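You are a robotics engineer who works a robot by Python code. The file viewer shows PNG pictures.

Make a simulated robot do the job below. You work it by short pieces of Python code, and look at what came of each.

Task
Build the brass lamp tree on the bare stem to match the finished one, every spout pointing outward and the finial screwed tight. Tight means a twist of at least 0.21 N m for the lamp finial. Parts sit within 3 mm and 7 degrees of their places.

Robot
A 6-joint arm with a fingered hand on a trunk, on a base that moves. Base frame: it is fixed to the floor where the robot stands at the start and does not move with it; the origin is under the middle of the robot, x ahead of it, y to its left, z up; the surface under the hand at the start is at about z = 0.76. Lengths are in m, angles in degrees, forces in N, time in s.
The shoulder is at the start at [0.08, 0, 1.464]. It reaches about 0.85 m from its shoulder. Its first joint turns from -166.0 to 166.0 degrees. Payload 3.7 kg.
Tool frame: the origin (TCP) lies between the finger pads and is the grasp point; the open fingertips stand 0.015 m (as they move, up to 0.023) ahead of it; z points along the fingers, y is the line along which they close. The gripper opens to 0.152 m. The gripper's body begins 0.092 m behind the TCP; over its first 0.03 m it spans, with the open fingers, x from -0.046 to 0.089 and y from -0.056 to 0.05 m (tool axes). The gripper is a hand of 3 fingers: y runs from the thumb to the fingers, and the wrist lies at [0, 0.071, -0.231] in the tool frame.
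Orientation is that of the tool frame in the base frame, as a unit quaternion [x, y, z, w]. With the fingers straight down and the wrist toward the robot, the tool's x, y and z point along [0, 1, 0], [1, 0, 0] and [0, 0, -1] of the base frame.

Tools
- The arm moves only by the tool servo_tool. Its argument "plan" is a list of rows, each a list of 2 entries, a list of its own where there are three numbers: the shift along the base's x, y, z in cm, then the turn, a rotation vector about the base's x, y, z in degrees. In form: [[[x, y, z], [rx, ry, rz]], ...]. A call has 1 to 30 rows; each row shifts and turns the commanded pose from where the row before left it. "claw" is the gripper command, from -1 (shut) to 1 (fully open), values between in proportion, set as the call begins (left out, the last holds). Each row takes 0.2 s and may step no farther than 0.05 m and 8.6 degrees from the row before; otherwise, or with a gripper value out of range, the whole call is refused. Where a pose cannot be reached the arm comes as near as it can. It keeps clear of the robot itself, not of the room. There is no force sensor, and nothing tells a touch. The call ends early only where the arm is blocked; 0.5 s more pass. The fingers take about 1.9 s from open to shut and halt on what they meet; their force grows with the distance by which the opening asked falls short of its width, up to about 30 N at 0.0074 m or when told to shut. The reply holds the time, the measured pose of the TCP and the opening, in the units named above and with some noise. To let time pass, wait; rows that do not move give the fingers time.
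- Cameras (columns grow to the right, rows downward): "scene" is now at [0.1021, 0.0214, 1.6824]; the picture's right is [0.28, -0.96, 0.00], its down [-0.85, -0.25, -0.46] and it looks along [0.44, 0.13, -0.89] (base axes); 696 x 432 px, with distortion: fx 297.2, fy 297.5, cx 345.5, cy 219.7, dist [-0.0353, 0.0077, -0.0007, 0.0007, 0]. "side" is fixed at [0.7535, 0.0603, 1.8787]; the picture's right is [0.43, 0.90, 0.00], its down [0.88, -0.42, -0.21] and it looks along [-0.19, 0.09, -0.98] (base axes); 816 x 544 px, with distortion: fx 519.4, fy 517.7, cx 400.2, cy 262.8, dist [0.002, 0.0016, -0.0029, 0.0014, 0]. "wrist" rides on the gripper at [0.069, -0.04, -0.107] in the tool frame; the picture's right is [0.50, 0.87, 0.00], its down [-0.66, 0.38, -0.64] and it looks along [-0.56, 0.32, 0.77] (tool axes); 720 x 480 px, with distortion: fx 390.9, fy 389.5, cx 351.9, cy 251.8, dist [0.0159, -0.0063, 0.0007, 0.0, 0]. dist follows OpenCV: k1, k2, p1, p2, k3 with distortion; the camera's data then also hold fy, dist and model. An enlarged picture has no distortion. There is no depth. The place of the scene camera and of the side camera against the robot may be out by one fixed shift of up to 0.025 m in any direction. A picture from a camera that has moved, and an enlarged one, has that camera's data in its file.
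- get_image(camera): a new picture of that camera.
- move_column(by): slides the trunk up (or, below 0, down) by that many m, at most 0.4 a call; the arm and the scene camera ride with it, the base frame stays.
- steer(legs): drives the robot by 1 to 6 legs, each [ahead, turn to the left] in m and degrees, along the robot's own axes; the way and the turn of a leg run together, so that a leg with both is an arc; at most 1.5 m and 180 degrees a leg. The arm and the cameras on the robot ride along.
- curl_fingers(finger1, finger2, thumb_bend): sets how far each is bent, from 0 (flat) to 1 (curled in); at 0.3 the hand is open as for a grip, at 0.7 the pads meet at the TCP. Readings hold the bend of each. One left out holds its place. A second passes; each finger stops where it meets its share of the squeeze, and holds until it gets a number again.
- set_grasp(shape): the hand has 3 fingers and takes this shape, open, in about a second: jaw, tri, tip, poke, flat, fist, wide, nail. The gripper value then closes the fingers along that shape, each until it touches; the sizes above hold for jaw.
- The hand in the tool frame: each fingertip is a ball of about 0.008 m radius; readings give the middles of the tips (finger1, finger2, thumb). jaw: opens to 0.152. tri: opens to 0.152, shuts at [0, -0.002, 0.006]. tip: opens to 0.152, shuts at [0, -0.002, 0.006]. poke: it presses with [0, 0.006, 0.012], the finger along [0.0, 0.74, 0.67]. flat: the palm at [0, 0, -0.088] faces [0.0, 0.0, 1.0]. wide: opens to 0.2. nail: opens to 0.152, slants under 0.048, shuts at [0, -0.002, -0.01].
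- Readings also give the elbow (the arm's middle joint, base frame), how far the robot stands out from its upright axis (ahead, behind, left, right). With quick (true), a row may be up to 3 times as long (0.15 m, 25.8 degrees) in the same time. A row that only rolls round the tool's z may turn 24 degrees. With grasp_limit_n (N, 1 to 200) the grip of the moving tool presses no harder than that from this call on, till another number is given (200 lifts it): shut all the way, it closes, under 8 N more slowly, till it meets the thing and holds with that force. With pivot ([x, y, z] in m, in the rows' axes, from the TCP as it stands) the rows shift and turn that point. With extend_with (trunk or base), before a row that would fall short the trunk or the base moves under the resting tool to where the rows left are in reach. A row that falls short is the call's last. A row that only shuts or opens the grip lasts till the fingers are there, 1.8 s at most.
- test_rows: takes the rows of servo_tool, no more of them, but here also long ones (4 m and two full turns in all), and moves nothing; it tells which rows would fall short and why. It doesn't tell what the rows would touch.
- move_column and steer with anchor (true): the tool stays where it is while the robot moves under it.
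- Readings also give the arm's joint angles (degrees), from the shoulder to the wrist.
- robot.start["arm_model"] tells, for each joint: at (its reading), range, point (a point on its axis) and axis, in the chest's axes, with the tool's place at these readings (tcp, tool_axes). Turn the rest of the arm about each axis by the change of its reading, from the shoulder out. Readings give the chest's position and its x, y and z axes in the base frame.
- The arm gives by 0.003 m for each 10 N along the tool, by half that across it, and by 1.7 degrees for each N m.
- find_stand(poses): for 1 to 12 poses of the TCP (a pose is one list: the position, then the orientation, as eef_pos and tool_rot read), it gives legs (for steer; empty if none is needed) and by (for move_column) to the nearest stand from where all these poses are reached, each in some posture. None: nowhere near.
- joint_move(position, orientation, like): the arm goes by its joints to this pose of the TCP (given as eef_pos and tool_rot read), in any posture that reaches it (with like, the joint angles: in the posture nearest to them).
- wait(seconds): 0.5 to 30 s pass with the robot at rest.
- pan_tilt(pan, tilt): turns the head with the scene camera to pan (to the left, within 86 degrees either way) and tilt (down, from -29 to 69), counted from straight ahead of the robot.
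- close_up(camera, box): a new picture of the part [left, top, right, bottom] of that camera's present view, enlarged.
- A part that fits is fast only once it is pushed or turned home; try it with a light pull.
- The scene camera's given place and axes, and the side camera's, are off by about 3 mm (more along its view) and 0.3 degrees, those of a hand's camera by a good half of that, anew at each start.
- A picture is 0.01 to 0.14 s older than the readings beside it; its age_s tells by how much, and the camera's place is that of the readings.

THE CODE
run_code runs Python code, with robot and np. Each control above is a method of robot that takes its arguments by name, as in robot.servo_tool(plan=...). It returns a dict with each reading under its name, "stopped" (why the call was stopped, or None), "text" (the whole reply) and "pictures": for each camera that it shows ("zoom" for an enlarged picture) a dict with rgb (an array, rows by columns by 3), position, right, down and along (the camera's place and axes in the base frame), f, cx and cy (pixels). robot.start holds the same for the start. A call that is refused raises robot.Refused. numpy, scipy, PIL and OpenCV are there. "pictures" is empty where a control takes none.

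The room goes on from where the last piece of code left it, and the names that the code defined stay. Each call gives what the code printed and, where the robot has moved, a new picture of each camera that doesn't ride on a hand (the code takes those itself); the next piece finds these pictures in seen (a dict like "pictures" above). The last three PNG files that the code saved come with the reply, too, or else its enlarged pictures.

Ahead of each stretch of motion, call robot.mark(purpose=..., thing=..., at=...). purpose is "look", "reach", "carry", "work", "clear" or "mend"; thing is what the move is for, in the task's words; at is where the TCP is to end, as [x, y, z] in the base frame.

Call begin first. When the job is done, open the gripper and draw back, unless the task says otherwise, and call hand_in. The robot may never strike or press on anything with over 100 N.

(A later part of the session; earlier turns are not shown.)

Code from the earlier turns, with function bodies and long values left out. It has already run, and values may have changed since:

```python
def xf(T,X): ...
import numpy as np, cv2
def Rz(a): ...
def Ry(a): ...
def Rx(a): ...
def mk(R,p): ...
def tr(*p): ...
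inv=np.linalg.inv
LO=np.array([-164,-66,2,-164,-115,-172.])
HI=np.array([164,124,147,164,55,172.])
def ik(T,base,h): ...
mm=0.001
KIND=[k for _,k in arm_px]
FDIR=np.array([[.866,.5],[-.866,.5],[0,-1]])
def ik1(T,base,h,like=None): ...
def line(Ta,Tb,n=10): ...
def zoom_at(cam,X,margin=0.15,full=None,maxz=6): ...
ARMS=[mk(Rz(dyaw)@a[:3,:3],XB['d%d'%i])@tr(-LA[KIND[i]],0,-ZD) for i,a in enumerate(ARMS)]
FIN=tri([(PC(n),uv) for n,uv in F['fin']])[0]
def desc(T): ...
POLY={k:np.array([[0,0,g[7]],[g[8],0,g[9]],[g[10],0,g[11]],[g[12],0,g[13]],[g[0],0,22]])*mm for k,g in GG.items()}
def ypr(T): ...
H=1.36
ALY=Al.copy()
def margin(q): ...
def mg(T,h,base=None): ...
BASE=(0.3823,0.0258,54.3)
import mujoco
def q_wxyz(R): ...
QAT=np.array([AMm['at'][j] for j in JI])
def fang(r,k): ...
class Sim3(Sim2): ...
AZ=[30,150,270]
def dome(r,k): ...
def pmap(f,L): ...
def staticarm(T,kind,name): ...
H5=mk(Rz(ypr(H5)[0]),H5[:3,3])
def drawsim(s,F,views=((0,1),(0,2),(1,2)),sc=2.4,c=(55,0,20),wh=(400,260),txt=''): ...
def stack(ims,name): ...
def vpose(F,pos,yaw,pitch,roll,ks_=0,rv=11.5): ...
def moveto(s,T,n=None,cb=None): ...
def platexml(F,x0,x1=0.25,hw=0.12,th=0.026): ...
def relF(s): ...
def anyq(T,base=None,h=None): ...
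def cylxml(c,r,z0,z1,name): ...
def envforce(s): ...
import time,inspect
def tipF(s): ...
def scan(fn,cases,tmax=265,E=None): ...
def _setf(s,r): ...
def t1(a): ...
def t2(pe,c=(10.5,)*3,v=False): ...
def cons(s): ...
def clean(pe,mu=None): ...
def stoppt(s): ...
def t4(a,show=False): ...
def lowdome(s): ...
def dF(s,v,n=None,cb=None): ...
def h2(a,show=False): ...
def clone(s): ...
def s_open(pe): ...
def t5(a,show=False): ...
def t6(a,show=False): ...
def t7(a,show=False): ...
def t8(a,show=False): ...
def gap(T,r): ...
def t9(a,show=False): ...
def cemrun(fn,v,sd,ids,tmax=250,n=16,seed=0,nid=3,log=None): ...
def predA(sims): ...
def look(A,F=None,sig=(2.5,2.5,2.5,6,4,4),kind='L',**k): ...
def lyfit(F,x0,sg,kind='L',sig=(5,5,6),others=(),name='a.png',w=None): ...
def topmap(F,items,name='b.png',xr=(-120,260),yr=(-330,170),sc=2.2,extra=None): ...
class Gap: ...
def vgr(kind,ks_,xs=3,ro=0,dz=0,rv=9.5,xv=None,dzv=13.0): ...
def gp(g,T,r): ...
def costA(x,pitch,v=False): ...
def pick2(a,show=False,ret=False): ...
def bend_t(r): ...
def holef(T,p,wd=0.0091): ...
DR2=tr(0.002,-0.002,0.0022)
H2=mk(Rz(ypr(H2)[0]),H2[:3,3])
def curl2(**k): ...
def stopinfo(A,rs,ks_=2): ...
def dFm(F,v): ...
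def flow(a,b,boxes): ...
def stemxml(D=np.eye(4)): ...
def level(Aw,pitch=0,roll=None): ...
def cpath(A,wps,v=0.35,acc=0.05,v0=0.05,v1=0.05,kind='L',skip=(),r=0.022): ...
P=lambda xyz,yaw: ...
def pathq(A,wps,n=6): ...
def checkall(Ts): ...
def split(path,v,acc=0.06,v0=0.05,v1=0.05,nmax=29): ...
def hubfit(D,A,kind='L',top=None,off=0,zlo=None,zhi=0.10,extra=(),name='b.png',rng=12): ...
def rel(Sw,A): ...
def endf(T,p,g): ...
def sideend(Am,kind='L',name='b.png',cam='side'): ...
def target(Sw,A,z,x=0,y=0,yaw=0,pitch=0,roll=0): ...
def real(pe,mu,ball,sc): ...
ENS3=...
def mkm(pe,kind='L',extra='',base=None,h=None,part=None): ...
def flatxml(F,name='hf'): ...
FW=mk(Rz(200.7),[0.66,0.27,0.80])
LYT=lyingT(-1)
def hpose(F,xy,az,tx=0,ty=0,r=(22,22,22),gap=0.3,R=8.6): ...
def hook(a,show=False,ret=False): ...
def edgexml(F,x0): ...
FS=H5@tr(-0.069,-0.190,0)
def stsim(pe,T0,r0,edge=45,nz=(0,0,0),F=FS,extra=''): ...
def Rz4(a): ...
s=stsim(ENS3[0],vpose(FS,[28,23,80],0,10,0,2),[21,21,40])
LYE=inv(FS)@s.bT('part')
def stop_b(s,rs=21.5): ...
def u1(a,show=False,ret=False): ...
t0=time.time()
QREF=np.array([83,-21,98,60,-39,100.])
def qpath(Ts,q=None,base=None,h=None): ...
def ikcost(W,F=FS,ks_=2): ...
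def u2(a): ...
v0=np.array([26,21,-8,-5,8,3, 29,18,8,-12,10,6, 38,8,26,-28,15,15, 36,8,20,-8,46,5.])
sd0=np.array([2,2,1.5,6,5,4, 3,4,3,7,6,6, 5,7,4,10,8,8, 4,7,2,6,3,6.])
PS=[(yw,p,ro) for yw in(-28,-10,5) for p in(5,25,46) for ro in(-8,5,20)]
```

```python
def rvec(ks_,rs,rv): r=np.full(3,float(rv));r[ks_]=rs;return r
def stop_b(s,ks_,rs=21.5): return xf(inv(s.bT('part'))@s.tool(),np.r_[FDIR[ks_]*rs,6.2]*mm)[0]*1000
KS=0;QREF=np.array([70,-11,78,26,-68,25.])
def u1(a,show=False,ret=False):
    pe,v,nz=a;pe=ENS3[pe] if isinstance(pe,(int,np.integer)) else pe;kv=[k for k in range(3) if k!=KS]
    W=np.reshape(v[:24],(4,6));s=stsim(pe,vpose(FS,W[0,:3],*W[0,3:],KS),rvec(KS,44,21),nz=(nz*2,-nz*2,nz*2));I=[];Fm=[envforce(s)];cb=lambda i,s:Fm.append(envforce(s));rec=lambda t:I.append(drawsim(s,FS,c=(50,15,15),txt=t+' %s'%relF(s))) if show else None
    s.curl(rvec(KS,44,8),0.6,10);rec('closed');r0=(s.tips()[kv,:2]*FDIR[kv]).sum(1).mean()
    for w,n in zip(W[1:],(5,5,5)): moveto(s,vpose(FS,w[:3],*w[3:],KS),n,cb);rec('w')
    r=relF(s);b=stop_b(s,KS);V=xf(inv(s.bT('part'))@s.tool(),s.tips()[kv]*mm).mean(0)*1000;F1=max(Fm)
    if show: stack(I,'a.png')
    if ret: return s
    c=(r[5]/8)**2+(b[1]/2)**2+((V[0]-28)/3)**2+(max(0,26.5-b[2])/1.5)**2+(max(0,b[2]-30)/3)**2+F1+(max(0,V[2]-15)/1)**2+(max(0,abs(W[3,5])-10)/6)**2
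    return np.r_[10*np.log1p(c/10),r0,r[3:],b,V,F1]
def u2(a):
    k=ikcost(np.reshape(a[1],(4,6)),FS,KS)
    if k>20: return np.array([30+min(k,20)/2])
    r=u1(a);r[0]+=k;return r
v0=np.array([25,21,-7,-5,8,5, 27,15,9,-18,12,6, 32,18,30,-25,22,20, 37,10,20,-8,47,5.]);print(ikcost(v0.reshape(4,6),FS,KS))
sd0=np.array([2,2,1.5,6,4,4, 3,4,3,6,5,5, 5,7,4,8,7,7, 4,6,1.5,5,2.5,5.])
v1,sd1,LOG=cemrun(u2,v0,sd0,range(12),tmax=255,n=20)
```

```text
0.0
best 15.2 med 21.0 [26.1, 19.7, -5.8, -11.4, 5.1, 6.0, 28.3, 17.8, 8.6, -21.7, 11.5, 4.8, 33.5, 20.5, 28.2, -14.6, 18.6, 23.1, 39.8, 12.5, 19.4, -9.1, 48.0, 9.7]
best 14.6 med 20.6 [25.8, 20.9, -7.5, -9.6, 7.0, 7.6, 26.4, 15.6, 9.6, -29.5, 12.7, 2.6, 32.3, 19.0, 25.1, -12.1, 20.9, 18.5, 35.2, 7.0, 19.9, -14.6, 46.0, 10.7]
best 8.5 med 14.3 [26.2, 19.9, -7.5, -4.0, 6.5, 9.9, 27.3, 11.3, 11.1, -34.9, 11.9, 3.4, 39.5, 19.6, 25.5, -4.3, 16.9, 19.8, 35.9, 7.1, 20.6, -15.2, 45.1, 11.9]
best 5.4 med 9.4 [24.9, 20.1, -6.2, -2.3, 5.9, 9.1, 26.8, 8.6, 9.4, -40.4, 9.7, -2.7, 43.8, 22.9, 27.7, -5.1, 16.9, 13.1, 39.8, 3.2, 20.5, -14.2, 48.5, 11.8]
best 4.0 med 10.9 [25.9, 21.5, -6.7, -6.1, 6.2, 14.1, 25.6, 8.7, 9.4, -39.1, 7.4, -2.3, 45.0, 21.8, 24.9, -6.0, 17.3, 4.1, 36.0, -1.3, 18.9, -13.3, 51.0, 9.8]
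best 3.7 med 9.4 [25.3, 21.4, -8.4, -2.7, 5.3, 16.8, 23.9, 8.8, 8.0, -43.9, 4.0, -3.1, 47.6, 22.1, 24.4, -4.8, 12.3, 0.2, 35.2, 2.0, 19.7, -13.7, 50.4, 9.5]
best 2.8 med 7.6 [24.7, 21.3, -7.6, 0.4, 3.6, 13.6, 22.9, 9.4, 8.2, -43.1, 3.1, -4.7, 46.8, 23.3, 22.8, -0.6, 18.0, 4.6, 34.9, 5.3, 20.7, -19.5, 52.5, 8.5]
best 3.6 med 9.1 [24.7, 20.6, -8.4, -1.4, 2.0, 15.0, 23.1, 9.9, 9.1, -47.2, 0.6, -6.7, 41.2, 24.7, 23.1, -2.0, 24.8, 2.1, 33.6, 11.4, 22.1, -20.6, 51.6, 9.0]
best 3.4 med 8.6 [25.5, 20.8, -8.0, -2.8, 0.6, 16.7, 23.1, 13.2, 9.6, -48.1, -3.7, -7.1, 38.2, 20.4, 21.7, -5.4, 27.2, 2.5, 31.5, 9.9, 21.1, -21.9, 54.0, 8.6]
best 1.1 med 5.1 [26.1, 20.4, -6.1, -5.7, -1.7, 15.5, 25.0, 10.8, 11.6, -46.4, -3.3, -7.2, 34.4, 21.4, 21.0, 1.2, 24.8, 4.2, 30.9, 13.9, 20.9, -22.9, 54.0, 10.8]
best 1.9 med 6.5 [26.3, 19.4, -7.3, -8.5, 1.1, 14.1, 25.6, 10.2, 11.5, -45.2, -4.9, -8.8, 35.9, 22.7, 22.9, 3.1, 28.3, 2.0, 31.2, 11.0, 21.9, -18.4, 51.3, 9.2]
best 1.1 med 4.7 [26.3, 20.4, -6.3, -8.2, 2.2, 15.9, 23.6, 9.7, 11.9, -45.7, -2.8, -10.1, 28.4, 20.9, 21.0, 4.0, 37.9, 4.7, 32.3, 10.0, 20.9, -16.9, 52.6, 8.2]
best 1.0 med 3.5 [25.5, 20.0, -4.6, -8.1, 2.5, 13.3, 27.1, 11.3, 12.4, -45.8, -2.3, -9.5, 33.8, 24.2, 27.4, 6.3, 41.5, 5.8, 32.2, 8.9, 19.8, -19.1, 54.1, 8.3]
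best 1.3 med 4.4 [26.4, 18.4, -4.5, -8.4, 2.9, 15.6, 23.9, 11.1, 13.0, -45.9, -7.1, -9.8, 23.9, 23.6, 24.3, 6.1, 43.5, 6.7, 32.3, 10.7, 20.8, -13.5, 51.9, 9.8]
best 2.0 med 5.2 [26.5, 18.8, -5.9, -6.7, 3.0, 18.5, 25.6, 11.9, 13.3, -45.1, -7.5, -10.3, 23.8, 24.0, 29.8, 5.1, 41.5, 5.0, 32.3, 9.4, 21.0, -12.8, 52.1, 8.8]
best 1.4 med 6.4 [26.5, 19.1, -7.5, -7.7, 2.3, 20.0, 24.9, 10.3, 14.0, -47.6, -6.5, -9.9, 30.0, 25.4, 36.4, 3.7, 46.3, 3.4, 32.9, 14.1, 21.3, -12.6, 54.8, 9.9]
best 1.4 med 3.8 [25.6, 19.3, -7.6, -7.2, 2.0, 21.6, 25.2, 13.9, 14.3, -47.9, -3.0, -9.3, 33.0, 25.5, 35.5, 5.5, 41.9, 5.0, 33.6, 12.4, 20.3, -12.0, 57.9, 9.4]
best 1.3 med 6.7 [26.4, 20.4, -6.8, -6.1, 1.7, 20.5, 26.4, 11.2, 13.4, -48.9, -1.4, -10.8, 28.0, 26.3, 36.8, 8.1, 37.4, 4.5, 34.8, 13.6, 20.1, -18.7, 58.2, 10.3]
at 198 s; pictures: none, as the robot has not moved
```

```python
FS=mk(H2[:3,:3],(H2@tr(-0.069,-0.034,0))[:3,3]);print(desc(FS),(inv(H5)@FS)[:3,3])
STX=staticarm(DR2@ARMS[3],'S','n3')+staticarm(DR2@ARMS[0],'S','n0')+cylxml(xf(DR2,FIN)[0],0.016,0.76,0.826,'nf')
def stsim(pe,T0,r0,edge=45,nz=(0,0,0),F=None,extra=None,Aw=None):
    F=FS if F is None else F;m=mkm(pe,extra=edgexml(F,edge*mm)+(STX if extra is None else extra));s=Sim3(m,anyq(T0),r0,Aw=F@tr(nz[0]*mm,nz[1]*mm,0)@Rz4(nz[2])@LYE if Aw is None else Aw).setup(pe[1]['cfg']);s.Tc=T0;s.F=F;s.step(0.1);return s
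vb=np.array([26,20,-6,-7,2.5,16, 25,11,12.5,-46,-3,-9.5, 30,23,27,4,40,5, 32,10,21,-15,52,9.])
for r in pmap(lambda i:u1((i,vb,0)),range(12)): print(r.round(1).tolist())
u1((0,vb,0),True)
v1,sd1,LOG=cemrun(u2,vb,sd0*0.5,range(12),tmax=230,n=20,seed=1)
```

```text
p [793.37  46.23 786.85] yaw -176.00 tilt(x,y) [ 0. -0.] [-0.0682 -0.1694  0.0007]
[9.4, 8.0, -4.0, 13.5, -9.0, 6.9, -1.2, 25.5, 27.2, 1.5, 11.4, 13.6]
[7.7, 7.7, -10.6, 12.8, 6.1, 7.7, -0.4, 27.2, 27.6, 0.2, 11.6, 11.0]
[8.4, 8.2, -7.1, 13.4, 2.9, 6.9, -0.2, 25.8, 27.1, 0.3, 10.8, 12.7]
[11.8, 9.2, -3.6, 14.1, -18.1, 6.1, -2.3, 24.5, 26.3, 2.7, 11.0, 14.0]
[8.5, 7.6, -14.7, 13.1, 6.7, 9.7, -2.8, 27.3, 29.6, -1.2, 11.7, 10.5]
[7.7, 7.3, -7.3, 13.2, -0.5, 7.2, -1.1, 26.2, 27.2, 0.4, 11.5, 11.3]
[8.9, 8.9, -3.1, 14.1, -7.7, 6.3, 0.1, 24.7, 26.4, 1.9, 10.5, 11.6]
[7.6, 8.4, -10.6, 13.0, 7.2, 8.1, -0.4, 26.9, 27.7, -0.3, 11.0, 10.5]
[8.0, 7.3, -9.9, 13.5, 0.9, 6.6, -1.9, 25.6, 26.7, -0.0, 11.0, 10.8]
[10.6, 8.3, 3.0, 15.1, -4.6, 6.9, 4.1, 23.5, 26.4, 2.6, 10.3, 9.8]
[8.4, 7.5, -10.4, 13.3, 5.6, 6.9, -1.4, 26.2, 27.0, -0.4, 11.0, 12.0]
[9.1, 7.7, -5.7, 13.6, -9.7, 6.3, -1.7, 25.2, 26.5, 1.6, 11.1, 11.6]
best 1.5 med 8.7 [25.5, 18.6, -6.2, -8.2, 3.7, 15.5, 25.4, 10.3, 11.1, -38.9, -3.8, -9.9, 30.2, 21.6, 25.0, 6.0, 39.9, 3.6, 32.0, 9.5, 20.7, -14.9, 52.2, 7.4]
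best 1.4 med 4.5 [25.6, 18.0, -6.4, -10.7, 3.8, 17.1, 26.1, 10.4, 11.2, -37.1, -5.6, -11.3, 30.3, 21.4, 23.2, 7.3, 37.5, 1.9, 33.2, 8.5, 21.1, -15.8, 51.4, 9.1]
best 1.0 med 4.3 [24.9, 18.0, -6.5, -10.4, 1.6, 15.8, 23.5, 12.1, 10.9, -37.1, -6.3, -12.0, 29.7, 22.3, 24.0, 4.7, 40.6, 1.5, 30.0, 7.7, 21.0, -15.3, 51.2, 7.1]
best 0.2 med 2.8 [24.7, 17.1, -6.4, -10.3, -0.7, 15.4, 22.8, 13.4, 11.5, -36.1, -6.2, -13.0, 30.4, 22.4, 24.1, 7.0, 41.8, -0.4, 30.6, 8.6, 21.2, -13.7, 51.7, 7.9]
best 0.4 med 3.6 [24.0, 16.0, -6.2, -11.9, -0.3, 15.3, 23.4, 12.6, 10.1, -36.6, -6.3, -14.6, 31.8, 22.7, 23.6, 5.2, 41.7, -2.2, 29.5, 8.5, 21.3, -15.6, 51.8, 8.3]
best 1.2 med 4.2 [24.9, 15.2, -6.3, -10.2, 1.0, 16.4, 24.1, 11.5, 11.2, -34.1, -4.9, -15.7, 31.4, 25.9, 24.1, 4.1, 43.3, -2.1, 28.0, 9.2, 21.9, -15.8, 52.6, 6.0]
best 0.4 med 3.0 [24.8, 14.0, -5.9, -9.9, 2.2, 17.9, 23.8, 11.0, 13.4, -30.6, -4.3, -15.1, 33.2, 26.9, 24.1, 5.3, 42.9, -3.1, 29.8, 11.1, 21.5, -13.0, 52.4, 6.8]
best 0.5 med 3.3 [24.4, 14.3, -6.1, -10.0, 1.6, 16.9, 24.7, 11.0, 13.8, -32.2, -4.5, -14.6, 31.9, 25.8, 23.9, 3.4, 41.4, -3.4, 30.1, 10.5, 21.7, -10.2, 52.6, 5.8]
best 0.7 med 3.5 [24.4, 12.9, -6.3, -10.3, 2.0, 17.0, 25.0, 12.6, 13.2, -33.9, -4.9, -15.5, 30.1, 26.2, 24.2, 1.2, 43.3, -1.2, 30.0, 11.6, 21.7, -10.9, 53.4, 2.3]
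best 2.1 med 5.9 [24.8, 12.1, -6.4, -12.4, 2.3, 16.2, 24.6, 13.6, 15.5, -30.7, -4.7, -17.0, 31.0, 27.8, 24.0, 5.0, 42.5, -1.5, 27.8, 11.7, 21.7, -11.2, 53.9, 2.3]
best 0.5 med 1.9 [24.0, 13.0, -5.9, -12.8, 2.4, 17.2, 23.8, 14.1, 16.8, -28.3, -4.8, -15.7, 28.1, 27.2, 23.7, 8.5, 43.7, -1.7, 27.4, 12.2, 21.7, -9.8, 54.4, 3.4]
best 0.5 med 2.1 [23.7, 13.5, -5.9, -12.1, 2.8, 17.2, 23.2, 13.0, 17.9, -32.2, -4.6, -17.0, 29.0, 26.0, 23.8, 8.7, 40.6, 0.4, 26.9, 14.0, 22.1, -13.3, 55.1, 5.0]
best 0.5 med 2.0 [23.5, 13.3, -5.9, -12.1, 2.2, 17.2, 24.3, 13.1, 19.1, -31.5, -4.4, -15.4, 29.2, 25.8, 24.9, 8.0, 43.2, 2.5, 28.2, 13.8, 21.7, -14.1, 55.0, 4.6]
best 2.1 med 6.8 [24.8, 13.3, -6.3, -11.1, 3.2, 15.9, 25.2, 11.5, 18.5, -32.3, -4.4, -12.4, 28.3, 24.9, 25.3, 9.5, 45.0, 0.5, 30.4, 14.4, 21.5, -14.3, 54.9, 4.1]
best 0.6 med 2.0 [25.0, 13.5, -6.7, -11.4, 3.5, 16.0, 24.1, 12.0, 19.3, -33.7, -4.0, -13.4, 30.2, 23.9, 24.9, 10.1, 42.9, 0.0, 29.2, 13.8, 21.2, -13.9, 54.6, 3.8]
best 0.5 med 1.5 [25.1, 12.9, -6.5, -10.8, 1.8, 16.4, 23.7, 11.9, 18.9, -34.3, -3.7, -14.0, 30.2, 24.0, 25.4, 9.8, 41.8, 2.9, 29.7, 13.2, 21.6, -14.9, 55.4, 2.6]
best 0.9 med 2.4 [24.9, 14.6, -6.8, -9.0, 1.7, 17.3, 23.2, 13.2, 19.2, -36.9, -3.6, -15.7, 31.7, 23.1, 25.5, 10.9, 44.0, 0.1, 31.2, 11.4, 21.3, -14.4, 54.9, 3.2]
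best 1.2 med 3.3 [24.1, 13.6, -6.8, -11.5, 3.9, 18.5, 23.6, 13.4, 19.7, -34.9, -4.4, -15.4, 32.7, 23.0, 26.8, 9.8, 45.0, -2.0, 30.6, 13.4, 21.8, -11.9, 54.7, 2.7]
best 0.1 med 1.5 [23.3, 12.7, -7.1, -10.7, 3.6, 19.5, 23.5, 14.1, 20.4, -32.9, -3.8, -16.4, 30.9, 22.3, 25.7, 9.6, 44.7, -2.6, 31.6, 12.9, 22.0, -11.3, 54.5, 0.3]
best 0.2 med 1.0 [23.6, 12.4, -6.8, -11.4, 4.2, 17.5, 24.4, 15.0, 20.7, -31.9, -3.5, -17.4, 29.8, 20.8, 25.0, 9.4, 43.3, -0.8, 33.4, 13.1, 22.1, -11.8, 54.4, 2.5]
best 0.5 med 1.7 [23.5, 14.8, -7.2, -11.6, 3.8, 17.3, 25.2, 15.6, 20.4, -30.2, -3.9, -17.5, 29.2, 24.2, 24.5, 10.3, 43.8, -0.3, 33.7, 12.2, 22.2, -12.4, 54.5, 4.4]
best 0.4 med 1.0 [23.7, 15.6, -7.4, -11.2, 1.8, 14.1, 25.5, 15.5, 20.9, -27.9, -4.4, -17.4, 27.7, 23.7, 25.0, 10.3, 44.1, -0.3, 34.7, 10.8, 22.1, -12.1, 55.0, 8.1]
best 0.2 med 0.9 [23.2, 15.1, -7.4, -11.6, 1.2, 16.5, 25.7, 15.6, 21.8, -30.0, -4.3, -18.4, 27.7, 23.2, 24.3, 9.8, 44.3, 0.9, 35.4, 10.1, 22.0, -11.9, 55.3, 5.4]
at 198 s; pictures: a.png
```

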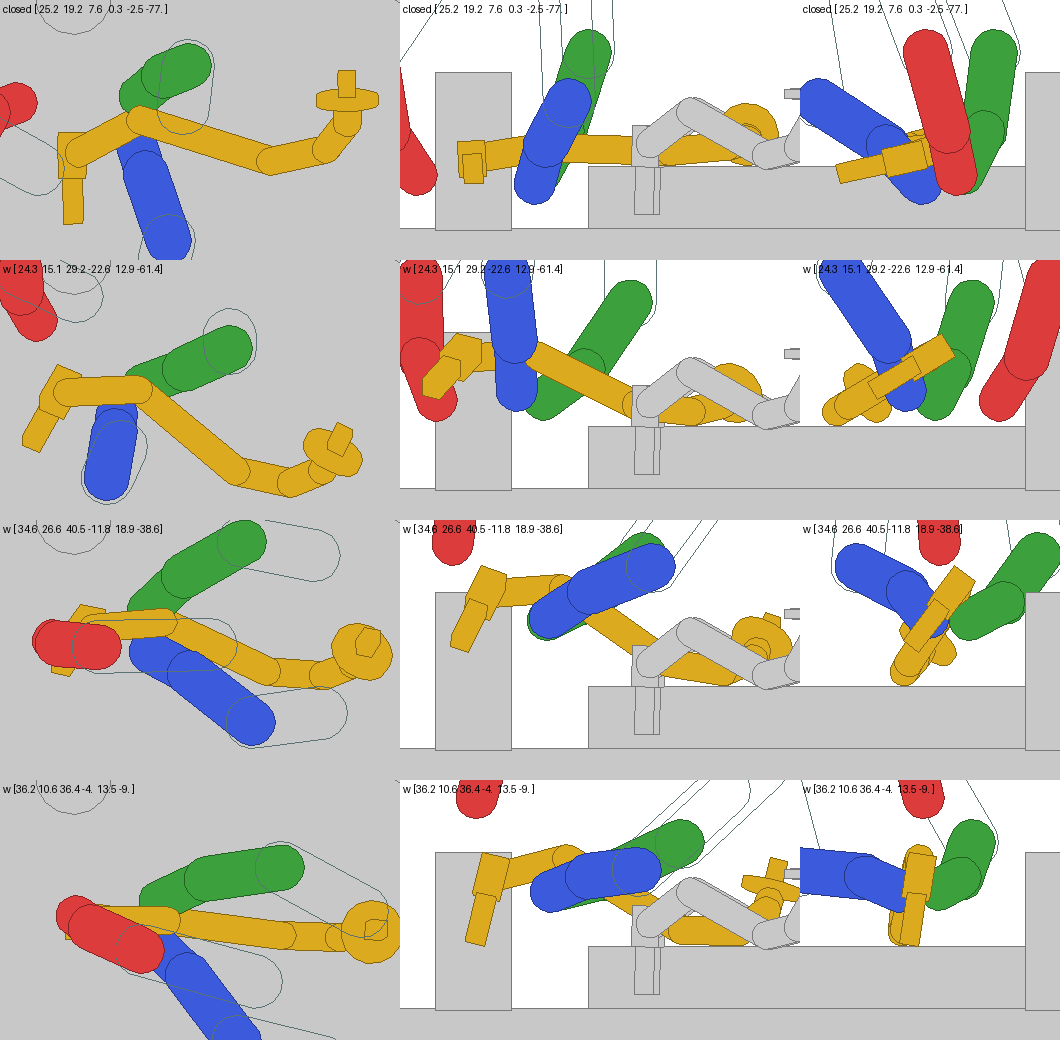

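```python
VB=np.array([23.4,15,-7.3,-11.5,1.5,16, 25.5,15.5,21.5,-30,-4.3,-18, 28,23.3,24.5,10,44,0.5, 35,10.5,22,-12,55,5.5])
for r in pmap(lambda i:u1((i,VB,0.4*(-1)**i)),range(12)): print(r.round(1).tolist())
X=inv(H2)@DR2@ALY;print(X[:3,3]*1000,ypr(X));F7=H2@mk(Rz(ypr(X)[0]),[X[0,3],X[1,3],0])
class Gap:
    def __init__(s,extra,Aw,kind='L',pe=None):
        s.m=m=mkm(pe or ENS3[2],kind,extra);s.d=d=mujoco.MjData(m);d.qpos[18:21]=Aw[:3,3];d.qpos[21:25]=q_wxyz(Aw[:3,:3]);nm=[m.body(b).name for b in m.geom_bodyid]
        s.FG=[g for g in range(m.ngeom) if m.geom_type[g]==3 and (nm[g]=='' or nm[g][0]=='d')]+[m.geom('palm').id];s.G={}
        for g,n in enumerate(nm):
            if n and n[0] in 'nhp': s.G.setdefault(n,[]).append(g)
    def __call__(s,T,r,names=None,Aw=None):
        m,d=s.m,s.d;d.qpos[:6]=np.radians(anyq(T)-QAT);d.qpos[6:18]=np.concatenate([fang(r[k]*mm,k) for k in range(3)])
        if Aw is not None: d.qpos[18:21]=Aw[:3,3];d.qpos[21:25]=q_wxyz(Aw[:3,:3])
        mujoco.mj_kinematics(m,d)
        return {n:round(min(mujoco.mj_geomDistance(m,d,a,b,0.03,None) for a in s.FG for b in G_)*1000,1) for n,G_ in s.G.items() if names is None or n in names}
g7=Gap(edgexml(H2,-0.024)+STX,F7@LYT);PL=xf(LYT,POLY['L'])*1000
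for xa in(52,60):
  for yw in(-18,-35,-50):
    for p,ro in((0,10),(-15,10),(0,22),(-15,22)):
        c=np.array([xa,np.interp(xa,PL[:,0],PL[:,1]),9.1])+Rz(yw)@Rx(ro*0.5)@[0,0,11.5];T=vpose(F7,c,yw,p,ro,0,9.8)
        print(xa,yw,p,ro,mg(T,H),g7(T,[12,9.8,9.8],('n3','h','hp','part')),g7(T,[44,9.8,9.8],('n3','hp','part')))
```

```text
[3.1, 7.4, -2.8, 14.2, -11.4, 7.4, -2.4, 26.2, 27.0, 0.9, 11.1, 0.0]
[0.2, 7.7, -4.3, 13.1, 0.9, 9.9, 0.6, 28.8, 29.1, 0.5, 12.3, 0.0]
[0.6, 8.2, -3.0, 14.2, -4.1, 8.3, -1.1, 26.7, 27.7, 0.2, 10.9, 0.0]
[1.4, 8.7, 4.1, 14.5, 3.6, 7.5, 2.1, 26.0, 26.8, -0.5, 10.7, 0.0]
[0.2, 7.7, -6.9, 13.3, -2.1, 9.1, -0.7, 28.4, 28.4, 0.8, 12.0, 0.0]
[0.0, 7.5, -2.0, 13.6, -1.5, 8.9, 0.0, 27.9, 28.1, 0.2, 11.9, 0.0]
[3.3, 8.1, -3.0, 14.8, -9.2, 6.7, -2.4, 25.1, 26.2, 0.2, 10.1, 0.0]
[0.3, 8.4, -5.1, 13.5, 3.4, 10.1, -0.0, 28.3, 28.9, -0.5, 11.7, 0.0]
[0.0, 7.5, -2.8, 13.8, -1.2, 8.3, -0.2, 27.4, 27.6, 0.1, 11.4, 0.0]
[5.7, 7.6, 6.0, 15.6, 6.4, 8.5, 4.2, 24.1, 27.4, -0.0, 10.3, 0.0]
[0.1, 7.6, -4.3, 13.7, 1.5, 8.3, 0.2, 27.6, 27.6, 0.0, 11.4, 0.0]
[0.3, 7.5, -2.5, 13.9, -2.4, 7.8, -0.6, 27.1, 27.1, -0.0, 11.3, 0.0]
[-8.694  17.3109  5.7517] [ -7.3  -1.8 -84.1]
52 -18 0 10 11 {'part': -4.4, 'hp': 9.5, 'n3': -6.0} {'part': -0.5, 'hp': 9.5, 'n3': -5.7}
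52 -18 -15 10 8 {'part': -9.4, 'hp': 5.7, 'n3': -9.0} {'part': -0.4, 'hp': -2.2, 'n3': -11.3}
52 -18 0 22 15 {'part': -4.4, 'hp': 7.3, 'n3': -4.2} {'part': -1.3, 'hp': 7.3, 'n3': -5.8}
52 -18 -15 22 12 {'part': -9.2, 'hp': 5.9, 'n3': -7.7} {'part': -1.2, 'hp': -1.5, 'n3': -10.0}
52 -35 0 10 17 {'part': -3.4, 'hp': 9.5, 'n3': -10.3} {'part': -0.8, 'hp': 9.5, 'n3': -6.3}
52 -35 -15 10 12 {'part': -7.3, 'hp': 5.7, 'n3': -14.5} {'part': -0.8, 'hp': -2.2, 'n3': -4.9}
52 -35 0 22 19 {'part': -3.9, 'hp': 7.3, 'n3': -10.2} {'part': -1.6, 'hp': 7.3, 'n3': -1.2}
52 -35 -15 22 16 {'part': -7.2, 'hp': 5.9, 'n3': -14.6} {'part': -1.6, 'hp': -1.5, 'n3': -0.0}
52 -50 0 10 23 {'part': -1.6, 'hp': 9.5, 'n3': -10.7} {'part': -1.6, 'hp': 9.5, 'n3': -5.0}
52 -50 -15 10 17 {'part': -3.8, 'hp': 5.7, 'n3': -14.5} {'part': -1.6, 'hp': -2.2, 'n3': -4.9}
52 -50 0 22 24 {'part': -2.6, 'hp': 7.3, 'n3': -10.9} {'part': -2.6, 'hp': 7.3, 'n3': -0.2}
52 -50 -15 22 20 {'part': -3.8, 'hp': 5.9, 'n3': -14.6} {'part': -2.7, 'hp': -1.5, 'n3': 0.1}
60 -18 0 10 10 {'part': -4.4, 'hp': 9.5, 'n3': -9.2} {'part': -0.5, 'hp': 9.5, 'n3': -9.2}
60 -18 -15 10 7 {'part': -9.4, 'hp': 5.7, 'n3': -7.8} {'part': -1.9, 'hp': -2.2, 'n3': -14.3}
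60 -18 0 22 14 {'part': -4.4, 'hp': 7.3, 'n3': -4.6} {'part': -1.3, 'hp': 7.3, 'n3': -6.6}
60 -18 -15 22 11 {'part': -9.2, 'hp': 5.9, 'n3': -5.4} {'part': -1.2, 'hp': -1.5, 'n3': -13.4}
60 -35 0 10 16 {'part': -3.4, 'hp': 9.5, 'n3': -8.3} {'part': -0.8, 'hp': 9.5, 'n3': -8.3}
60 -35 -15 10 11 {'part': -7.2, 'hp': 5.7, 'n3': -12.1} {'part': -0.8, 'hp': -2.2, 'n3': -8.1}
60 -35 0 22 19 {'part': -3.9, 'hp': 7.3, 'n3': -5.1} {'part': -1.6, 'hp': 7.3, 'n3': -3.8}
60 -35 -15 22 15 {'part': -7.2, 'hp': 5.9, 'n3': -12.9} {'part': -1.6, 'hp': -1.5, 'n3': -3.5}
60 -50 0 10 23 {'part': -1.6, 'hp': 9.5, 'n3': -5.5} {'part': -1.6, 'hp': 9.5, 'n3': -5.5}
60 -50 -15 10 16 {'part': -3.8, 'hp': 5.7, 'n3': -10.1} {'part': -1.6, 'hp': -2.2, 'n3': -6.5}
60 -50 0 22 23 {'part': -2.6, 'hp': 7.3, 'n3': -5.8} {'part': -2.6, 'hp': 7.3, 'n3': -2.0}
60 -50 -15 22 19 {'part': -3.8, 'hp': 5.9, 'n3': -10.4} {'part': -2.6, 'hp': -1.5, 'n3': -2.5}
at 198 s; pictures: none, as the robot has not moved
```

```python
def tippose(F,pos,az,ro,pi=0,r=14,k=2):
    Rm=Rx(ro)@Ry(pi)@Rz(az-90)@Rx(180);return F@mk(Rm,(np.array(pos)-Rm@np.r_[FDIR[k]*r,6.2])*mm)
def ontube(xa,lat=2,h=13.8): return np.array([xa,np.interp(xa,PL[:,0],PL[:,1]),9.1])+[0.31*lat,0.95*lat,h]
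for az in(-60,-75,-90):
  for ro,pi in((25,0),(35,0),(35,10),(45,0)):
    print(az,ro,pi,[(mg(tippose(F,ontube(61),az,ro,pi),H)) for F in(F7,FS)],[g7(tippose(F7,ontube(61),az,ro,pi),[rr,rr,14],('n3','n0','hp','part')) for rr in(44,60)],g7(tippose(FS,ontube(61),az,ro,pi),[60,60,14],('n3','n0','nf','hp')))
```

```text
-60 25 0 [10, 13] [{'part': -3.8, 'hp': 11.1, 'n3': -1.0, 'n0': 30.0}, {'part': -3.8, 'hp': 11.1, 'n3': 4.9, 'n0': 30.0}] {'hp': 11.2, 'n3': 12.5, 'n0': 22.4, 'nf': 19.6}
-60 35 0 [14, 17] [{'part': -4.0, 'hp': 11.0, 'n3': 0.7, 'n0': 30.0}, {'part': -4.0, 'hp': 11.0, 'n3': 6.3, 'n0': 30.0}] {'hp': 11.0, 'n3': 23.4, 'n0': 13.8, 'nf': 20.6}
-60 35 10 [21, 22] [{'part': -4.1, 'hp': 10.8, 'n3': 6.4, 'n0': 30.0}, {'part': -4.1, 'hp': 10.8, 'n3': 6.4, 'n0': 30.0}] {'hp': 10.8, 'n3': 19.6, 'n0': 12.3, 'nf': 27.4}
-60 45 0 [18, 20] [{'part': -4.1, 'hp': 10.8, 'n3': 2.4, 'n0': 30.0}, {'part': -4.1, 'hp': 10.8, 'n3': 6.1, 'n0': 30.0}] {'hp': 10.8, 'n3': 30.0, 'n0': 6.8, 'nf': 21.8}
-75 25 0 [17, 19] [{'part': -4.0, 'hp': 11.1, 'n3': 1.8, 'n0': 30.0}, {'part': -4.0, 'hp': 11.1, 'n3': 7.0, 'n0': 30.0}] {'hp': 11.1, 'n3': 13.6, 'n0': 22.2, 'nf': 3.4}
-75 35 0 [22, 23] [{'part': -4.2, 'hp': 10.8, 'n3': 3.9, 'n0': 30.0}, {'part': -4.2, 'hp': 10.8, 'n3': 6.8, 'n0': 30.0}] {'hp': 10.8, 'n3': 22.9, 'n0': 14.1, 'nf': 5.8}
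-75 35 10 [29, 30] [{'part': -4.2, 'hp': 10.8, 'n3': 6.1, 'n0': 30.0}, {'part': -4.2, 'hp': 10.8, 'n3': 6.9, 'n0': 30.0}] {'hp': 10.8, 'n3': 16.1, 'n0': 10.5, 'nf': 14.0}
-75 45 0 [25, 27] [{'part': -4.3, 'hp': 10.7, 'n3': 6.0, 'n0': 30.0}, {'part': -4.3, 'hp': 10.7, 'n3': 6.6, 'n0': 30.0}] {'hp': 10.7, 'n3': 30.0, 'n0': 6.9, 'nf': 9.5}
-90 25 0 [25, 27] [{'part': -4.0, 'hp': 11.0, 'n3': 5.4, 'n0': 30.0}, {'part': -4.0, 'hp': 11.0, 'n3': 7.4, 'n0': 30.0}] {'hp': 11.0, 'n3': 13.3, 'n0': 24.8, 'nf': -6.8}
-90 35 0 [30, 31] [{'part': -4.2, 'hp': 10.8, 'n3': 7.2, 'n0': 30.0}, {'part': -4.2, 'hp': 10.8, 'n3': 7.2, 'n0': 30.0}] {'hp': 10.8, 'n3': 19.0, 'n0': 14.9, 'nf': 0.7}
-90 35 10 [39, 39] [{'part': -4.2, 'hp': 10.8, 'n3': 5.1, 'n0': 30.0}, {'part': -4.2, 'hp': 10.8, 'n3': 7.3, 'n0': 30.0}] {'hp': 10.8, 'n3': 12.8, 'n0': 13.6, 'nf': 10.0}
-90 45 0 [34, 35] [{'part': -4.4, 'hp': 10.6, 'n3': 7.0, 'n0': 30.0}, {'part': -4.4, 'hp': 10.6, 'n3': 7.0, 'n0': 30.0}] {'hp': 10.6, 'n3': 25.6, 'n0': 5.7, 'nf': 8.3}
at 198 s; pictures: none, as the robot has not moved
```

```python
def drag(a,show=False):
    pe,(xa,lat,h,ddx,ddy),nz=a;T0=tippose(F7,ontube(xa,lat+nz*1.5,22),-75,32,10);m=mkm(pe,extra=edgexml(H2,-0.024)+STX)
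    s=Sim3(m,anyq(T0),[55,55,14],Aw=F7@tr(0,0,0.0001)@LYT).setup(pe[1]['cfg']);s.Tc=T0;s.F=FS;s.curl([55,55,14],0.1,30);I=[];rec=lambda t:I.append(drawsim(s,FS,c=(80,25,15),sc=1.7,txt=t+' %s'%relF(s))) if show else None
    T1=tr(0,0,(h-22)*mm)@T0;moveto(s,T1,3);s.step(0.1);F0=s.fn()[2];rec('pressed');d=xf(FS,ontube(xa)*mm)[0]-xf(F7,ontube(xa)*mm)[0]+FS[:3,:3]@np.array([ddx,ddy,0])*mm
    moveto(s,tr(*(d*[0.15,0.45,0]))@T1,5);rec('mid');moveto(s,tr(*(d*[1,1,0]+[0,0,-0.001]))@T1,9);s.step(0.1);F1=s.fn()[2];rec('end');moveto(s,tr(0,0,0.015)@s.Tc,3);s.step(0.3);rec('up');r=relF(s)
    if show: stack(I,'a.png')
    return np.r_[r[2]>0,abs(r[0]-28.3)<5,abs(r[1]-23.3)<5,abs(r[3])<6,F0,F1,r]
print(drag((ENS3[0],(61,2,12.5,0,0),0),True).round(1))
scan(drag,[(61,2,12.5,0,0),(61,2,11,0,0),(58,2,12,0,0),(64,2,12,0,0),(61,0,12,0,0),(61,4,11,0,0)],E=ENS3)
```

```text
[  1.    0.    0.    0.    6.7   0.   81.6  59.4   9.1  -8.5  -2.2 -84.6]
(61, 2, 12.5, 0, 0) ok [12, 0, 0, 0] med [7.1, 0.0, 80.9, 59.0, 9.1, -8.2, -2.2, -84.6]
(61, 2, 11, 0, 0) ok [12, 2, 0, 2] med [9.2, 0.0, 74.2, 55.2, 9.1, -7.7, -2.2, -81.6]
(58, 2, 12, 0, 0) ok [12, 2, 0, 4] med [7.6, 0.0, 72.9, 54.0, 9.0, -7.7, -2.2, -78.6]
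(64, 2, 12, 0, 0) ok [12, 0, 0, 0] med [8.0, 0.0, 76.8, 62.0, 9.0, -7.1, -2.2, -84.6]
(61, 0, 12, 0, 0) ok [12, 0, 0, 1] med [7.8, 0.0, 86.2, 66.2, 9.1, -7.7, -2.2, -84.7]
(61, 4, 11, 0, 0) ok [12, 6, 1, 8] med [8.4, 3.3, 33.0, 33.0, 5.9, -1.5, -3.8, -78.6]
at 198 s; pictures: a.png
```

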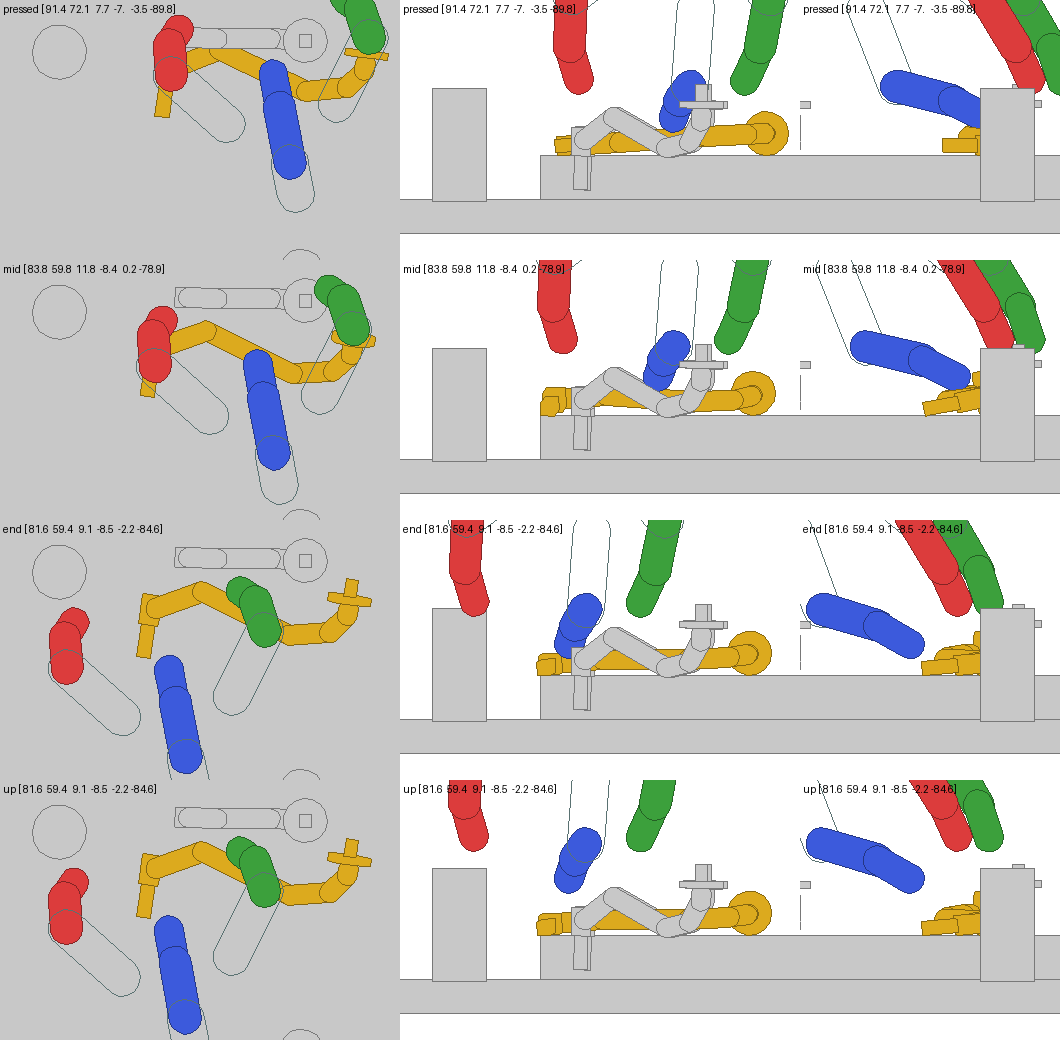

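```python
def dragT(F,xa,lat,h,yw=-12,pi=-10,ro=5,r=25): return tippose(F,ontube(xa,lat,h),180+yw+120*0,ro,pi,r,2)@mk(Rz(0),[0,0,0]) if 0 else fpose(F,ontube(xa,lat,h),yw,pi,ro,r,0)
def fpose(F,pos,yaw,pitch,roll,r,k):
    Rm=Rz(yaw)@Rx(roll)@Ry(pitch)@Rz(180)@Rx(180)@Rz(-AZ[k]);return F@mk(Rm,(np.array(pos)-Rm@np.r_[FDIR[k]*r,6.2])*mm)
for yw in(-25,-12,0):
  for pi,ro in((-10,0),(-10,8),(-16,5)):
    print(yw,pi,ro,[[mg(dragT(F,61,10,9,yw,pi,ro),h_) for F in(F7,FS)] for h_ in(1.46,1.479)],g7(dragT(F7,61,10,9,yw,pi,ro),[25,55,55],('n3','n0','hp','part')),g7(dragT(FS,61,10,9,yw,pi,ro),[25,55,55],('n3','n0','nf','hp')))
def drag(a,show=False):
    pe,(xa,lat,h,yw,pi,ro,cv),nz=a;T1=dragT(F7,xa+nz,lat+nz*1.5,h,yw,pi,ro);T0=tr(0,0,0.012)@T1;m=mkm(pe,extra=edgexml(H2,-0.024)+STX)
    s=Sim3(m,anyq(T0),[25,55,55],Aw=F7@tr(0,0,0.0001)@LYT).setup(pe[1]['cfg']);s.Tc=T0;s.F=FS;s.curl([25,55,55],0.1,30);I=[];rec=lambda t:I.append(drawsim(s,FS,c=(80,25,15),sc=1.7,txt=t+' %s'%relF(s))) if show else None
    Fm=[0];cb=lambda i,s:Fm.append(envforce(s))
    moveto(s,T1,3,cb);s.step(0.1);F0=s.fn()[0];rec('pressed');d=dragT(FS,xa,lat-1,h,yw,pi,ro)[:3,3]*0+xf(FS,ontube(xa,lat-1,h-2)*mm)[0]-xf(F7,ontube(xa,lat,h)*mm)[0]
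    moveto(s,tr(*(d*[cv,0.4,0]))@T1,5,cb);rec('mid');moveto(s,tr(*d)@T1,9,cb);s.step(0.1);F1=s.fn()[0];rec('end');moveto(s,tr(0,0,0.015)@s.Tc,3);s.step(0.3);rec('up');r=relF(s)
    if show: stack(I,'a.png')
    return np.r_[r[2]>0,abs(r[0]-28.3)<5,abs(r[1]-23.3)<5,abs(r[3])<6,F0,F1,max(Fm),r]
print(drag((ENS3[0],(61,11,8,-12,-12,5,0.25),0),True).round(1))
scan(drag,[(xa,lat,h,-12,-12,5,0.25) for xa in(54,58,62) for lat,h in((11,9),(13,6))],E=ENS3)
```

```text
-25 -10 0 [[3, 8], [7, 13]] {'part': -3.4, 'hp': 6.2, 'n3': -0.1, 'n0': 30.0} {'hp': 6.3, 'n3': 8.5, 'n0': -1.9, 'nf': 25.3}
-25 -10 8 [[5, 10], [10, 15]] {'part': -3.1, 'hp': 6.3, 'n3': -0.2, 'n0': 28.3} {'hp': 6.3, 'n3': 12.7, 'n0': -4.0, 'nf': 27.0}
-25 -16 5 [[2, 8], [7, 14]] {'part': -3.3, 'hp': 6.1, 'n3': -2.3, 'n0': 29.9} {'hp': 6.1, 'n3': 12.9, 'n0': -2.2, 'nf': 21.0}
-12 -10 0 [[-1, 4], [3, 9]] {'part': -3.6, 'hp': 6.2, 'n3': 0.4, 'n0': 30.0} {'hp': 6.2, 'n3': -1.1, 'n0': 8.5, 'nf': 29.0}
-12 -10 8 [[1, 6], [6, 11]] {'part': -3.4, 'hp': 6.2, 'n3': 0.7, 'n0': 30.0} {'hp': 6.3, 'n3': 2.5, 'n0': 5.1, 'nf': 30.0}
-12 -16 5 [[0, 5], [4, 11]] {'part': -3.5, 'hp': 6.1, 'n3': -1.5, 'n0': 30.0} {'hp': 6.1, 'n3': 3.5, 'n0': 7.9, 'nf': 26.5}
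0 -10 0 [[-3, 1], [1, 7]] {'part': -3.8, 'hp': 6.2, 'n3': 1.1, 'n0': 30.0} {'hp': 6.2, 'n3': 2.3, 'n0': 15.2, 'nf': 30.0}
0 -10 8 [[-1, 3], [3, 8]] {'part': -3.6, 'hp': 6.2, 'n3': 0.9, 'n0': 30.0} {'hp': 6.3, 'n3': 3.3, 'n0': 13.9, 'nf': 30.0}
0 -16 5 [[-3, 2], [1, 9]] {'part': -3.7, 'hp': 6.1, 'n3': 0.8, 'n0': 30.0} {'hp': 6.1, 'n3': 4.9, 'n0': 15.1, 'nf': 30.0}
[  1.    0.    0.    1.    6.3   1.1   4.3  42.1  15.7   5.9   5.2  -3.8 -78.6]
(54, 11, 9, -12, -12, 5, 0.25) ok [12, 6, 3, 6] med [34.2, 5.7, 33.7, 34.0, 22.4, 5.9, 6.6, -3.8, -78.6]
(54, 13, 6, -12, -12, 5, 0.25) ok [12, 1, 0, 4] med [52.1, 10.8, 52.0, 38.9, 38.2, 5.9, -3.8, -3.8, -78.6]
(58, 11, 9, -12, -12, 5, 0.25) ok [12, 1, 2, 4] med [15.0, 1.1, 13.7, 41.4, 16.2, 5.9, 7.0, -3.8, -78.6]
(58, 13, 6, -12, -12, 5, 0.25) ok [12, 2, 2, 0] med [36.3, 0.3, 35.8, 47.8, 13.7, 6.6, 10.0, -3.3, -78.0]
(62, 11, 9, -12, -12, 5, 0.25) ok [12, 1, 3, 6] med [2.7, 0.5, 3.2, 45.2, 14.8, 6.0, 5.7, -3.7, -78.5]
(62, 13, 6, -12, -12, 5, 0.25) ok [12, 1, 1, 1] med [14.5, 0.3, 14.0, 54.0, 12.2, 7.6, 8.6, -2.4, -77.0]
at 198 s; pictures: a.png
```

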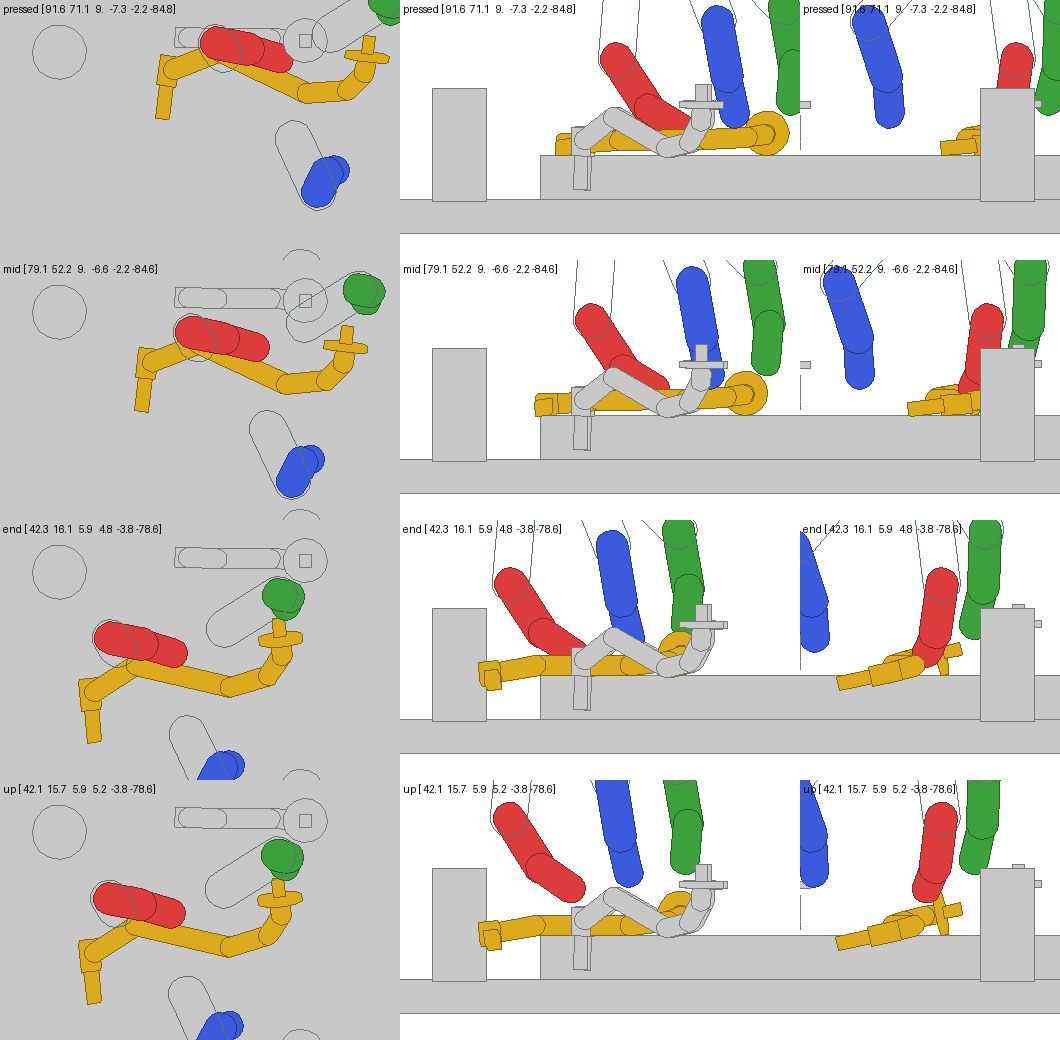

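```python
def flatV(pe,F,xy,yw,pi,ro,gap=0.2,r=17,ks_=0):
    T=vpose(F,[xy[0],xy[1],20],yw,pi,ro,ks_);kv=[k for k in range(3) if k!=ks_];R_=8.6 if pe[1]['ball'] else pe[0]['rad']*1000;off=0.0018 if pe[1]['ball'] else 0
    z=min(xf(inv(F)@T,dome(r,k)+np.r_[-FDIR[k]*0.7,-0.7]*off)[0,2] for k in kv)*1000
    return tr(0,0,(R_+gap-z)*mm)@T
def fsc(a,show=False):
    pe,(x,y,yw,pi,ro,lim,rn),nz=a;T0=flatV(pe,FW,(x+nz,y-nz),yw,pi,ro,gap=0.2+abs(nz)*0.6);m=mkm(pe,extra=flatxml(FW))
    s=Sim3(m,anyq(T0),[44,21,21],Aw=FW@tr(0,0,0.0001)@LYT).setup(pe[1]['cfg']);s.Tc=T0;s.F=FW;s.step(0.06);s.curl([44,rn,rn],0.9,lim);r0=(s.tips()[1:,:2]*FDIR[1:]).sum(1);z0=relF(s)[2]
    moveto(s,tr(0,0,0.012)@T0,4);s.step(0.3);r1=(s.tips()[1:,:2]*FDIR[1:]).sum(1);r=relF(s)
    if show: stack([drawsim(s,FW,txt='%s'%r)],'a.png')
    return np.r_[True,r0.mean()<11,r1.mean()<11 and r[2]>24,r[2]>17,r0,z0,r1,r[2],r[5]]
scan(fsc,[(x,y,yw,pi,0,lim,8) for x,y,yw in((26,20,-5),(33,20,-15)) for pi in(0,-20,20) for lim in(15,30)],E=ENS3)
```

```text
(26, 20, -5, 0, 0, 15, 8) ok [12, 0, 1, 10] med [19.6, 9.4, 9.0, 14.2, 10.0, 19.0, -93.6]
(26, 20, -5, 0, 0, 30, 8) ok [12, 1, 1, 12] med [17.2, 8.4, 8.8, 11.0, 11.1, 20.6, -76.8]
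(26, 20, -5, -20, 0, 15, 8) ok [12, 11, 0, 1] med [11.3, 9.8, 8.4, 9.8, 9.2, 12.0, -84.7]
(26, 20, -5, -20, 0, 30, 8) ok [12, 11, 0, 1] med [10.3, 10.3, 8.8, 9.4, 9.5, 12.6, -84.4]
(26, 20, -5, 20, 0, 15, 8) ok [12, 0, 0, 9] med [20.2, 9.3, 9.1, 13.4, 9.7, 18.8, -88.8]
(26, 20, -5, 20, 0, 30, 8) ok [12, 1, 2, 12] med [17.3, 9.4, 9.6, 10.7, 11.3, 22.3, -75.6]
(33, 20, -15, 0, 0, 15, 8) ok [12, 0, 1, 12] med [19.6, 8.6, 8.4, 11.1, 9.9, 19.2, -86.4]
(33, 20, -15, 0, 0, 30, 8) ok [12, 3, 1, 12] med [16.9, 8.2, 9.2, 10.5, 10.1, 19.8, -77.2]
(33, 20, -15, -20, 0, 15, 8) ok [12, 11, 0, 1] med [11.0, 9.7, 8.0, 10.1, 8.7, 11.0, -87.9]
(33, 20, -15, -20, 0, 30, 8) ok [12, 11, 0, 0] med [10.5, 10.0, 8.5, 10.2, 9.3, 12.0, -86.3]
(33, 20, -15, 20, 0, 15, 8) ok [12, 0, 1, 11] med [19.8, 8.8, 8.7, 10.8, 10.0, 20.6, -83.3]
(33, 20, -15, 20, 0, 30, 8) ok [12, 2, 1, 12] med [16.7, 8.2, 9.4, 10.6, 10.1, 22.0, -79.4]
at 198 s; pictures: none, as the robot has not moved
```

```python
import time, inspect
from PIL import Image
r=robot.get_image(camera='side');Image.fromarray(r['pictures']['side']['rgb']).save('a.png')
r=robot.get_image(camera='scene');Image.fromarray(r['pictures']['scene']['rgb']).save('b.png')
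z=zoom_at('side',np.array([0.68,0.02,0.79]),60) if 0 else None
r=robot.close_up(camera='side',box=[330,150,510,330]);Image.fromarray(r['pictures']['zoom']['rgb']).save('c.png')
for i in range(8): print(i,KIND[i],desc(ARMS[i]))
```

```text
0 S p [718.73 101.13 784.27] yaw -176.12 tilt(x,y) [-1.18 -0.08]
1 L p [721.75  55.26 784.64] yaw -176.15 tilt(x,y) [-0.43 -0.03]
2 L p [724.91   9.5  784.65] yaw -175.98 tilt(x,y) [-0.3  -0.02]
3 S p [726.09 -36.21 784.32] yaw -176.81 tilt(x,y) [-1.27  2.03]
4 S p [730.93 -82.32 784.26] yaw -176.19 tilt(x,y) [-0.92 -0.06]
5 L p [ 734.03 -128.17  784.32] yaw -176.15 tilt(x,y) [-0.24 -0.02]
6 S p [ 737.08 -174.03  784.52] yaw -176.24 tilt(x,y) [-1.12 -0.07]
7 L p [ 740.15 -219.9   784.5 ] yaw -176.23 tilt(x,y) [-0.17 -0.01]
at 198 s; pictures: a.png, b.png, c.png
```

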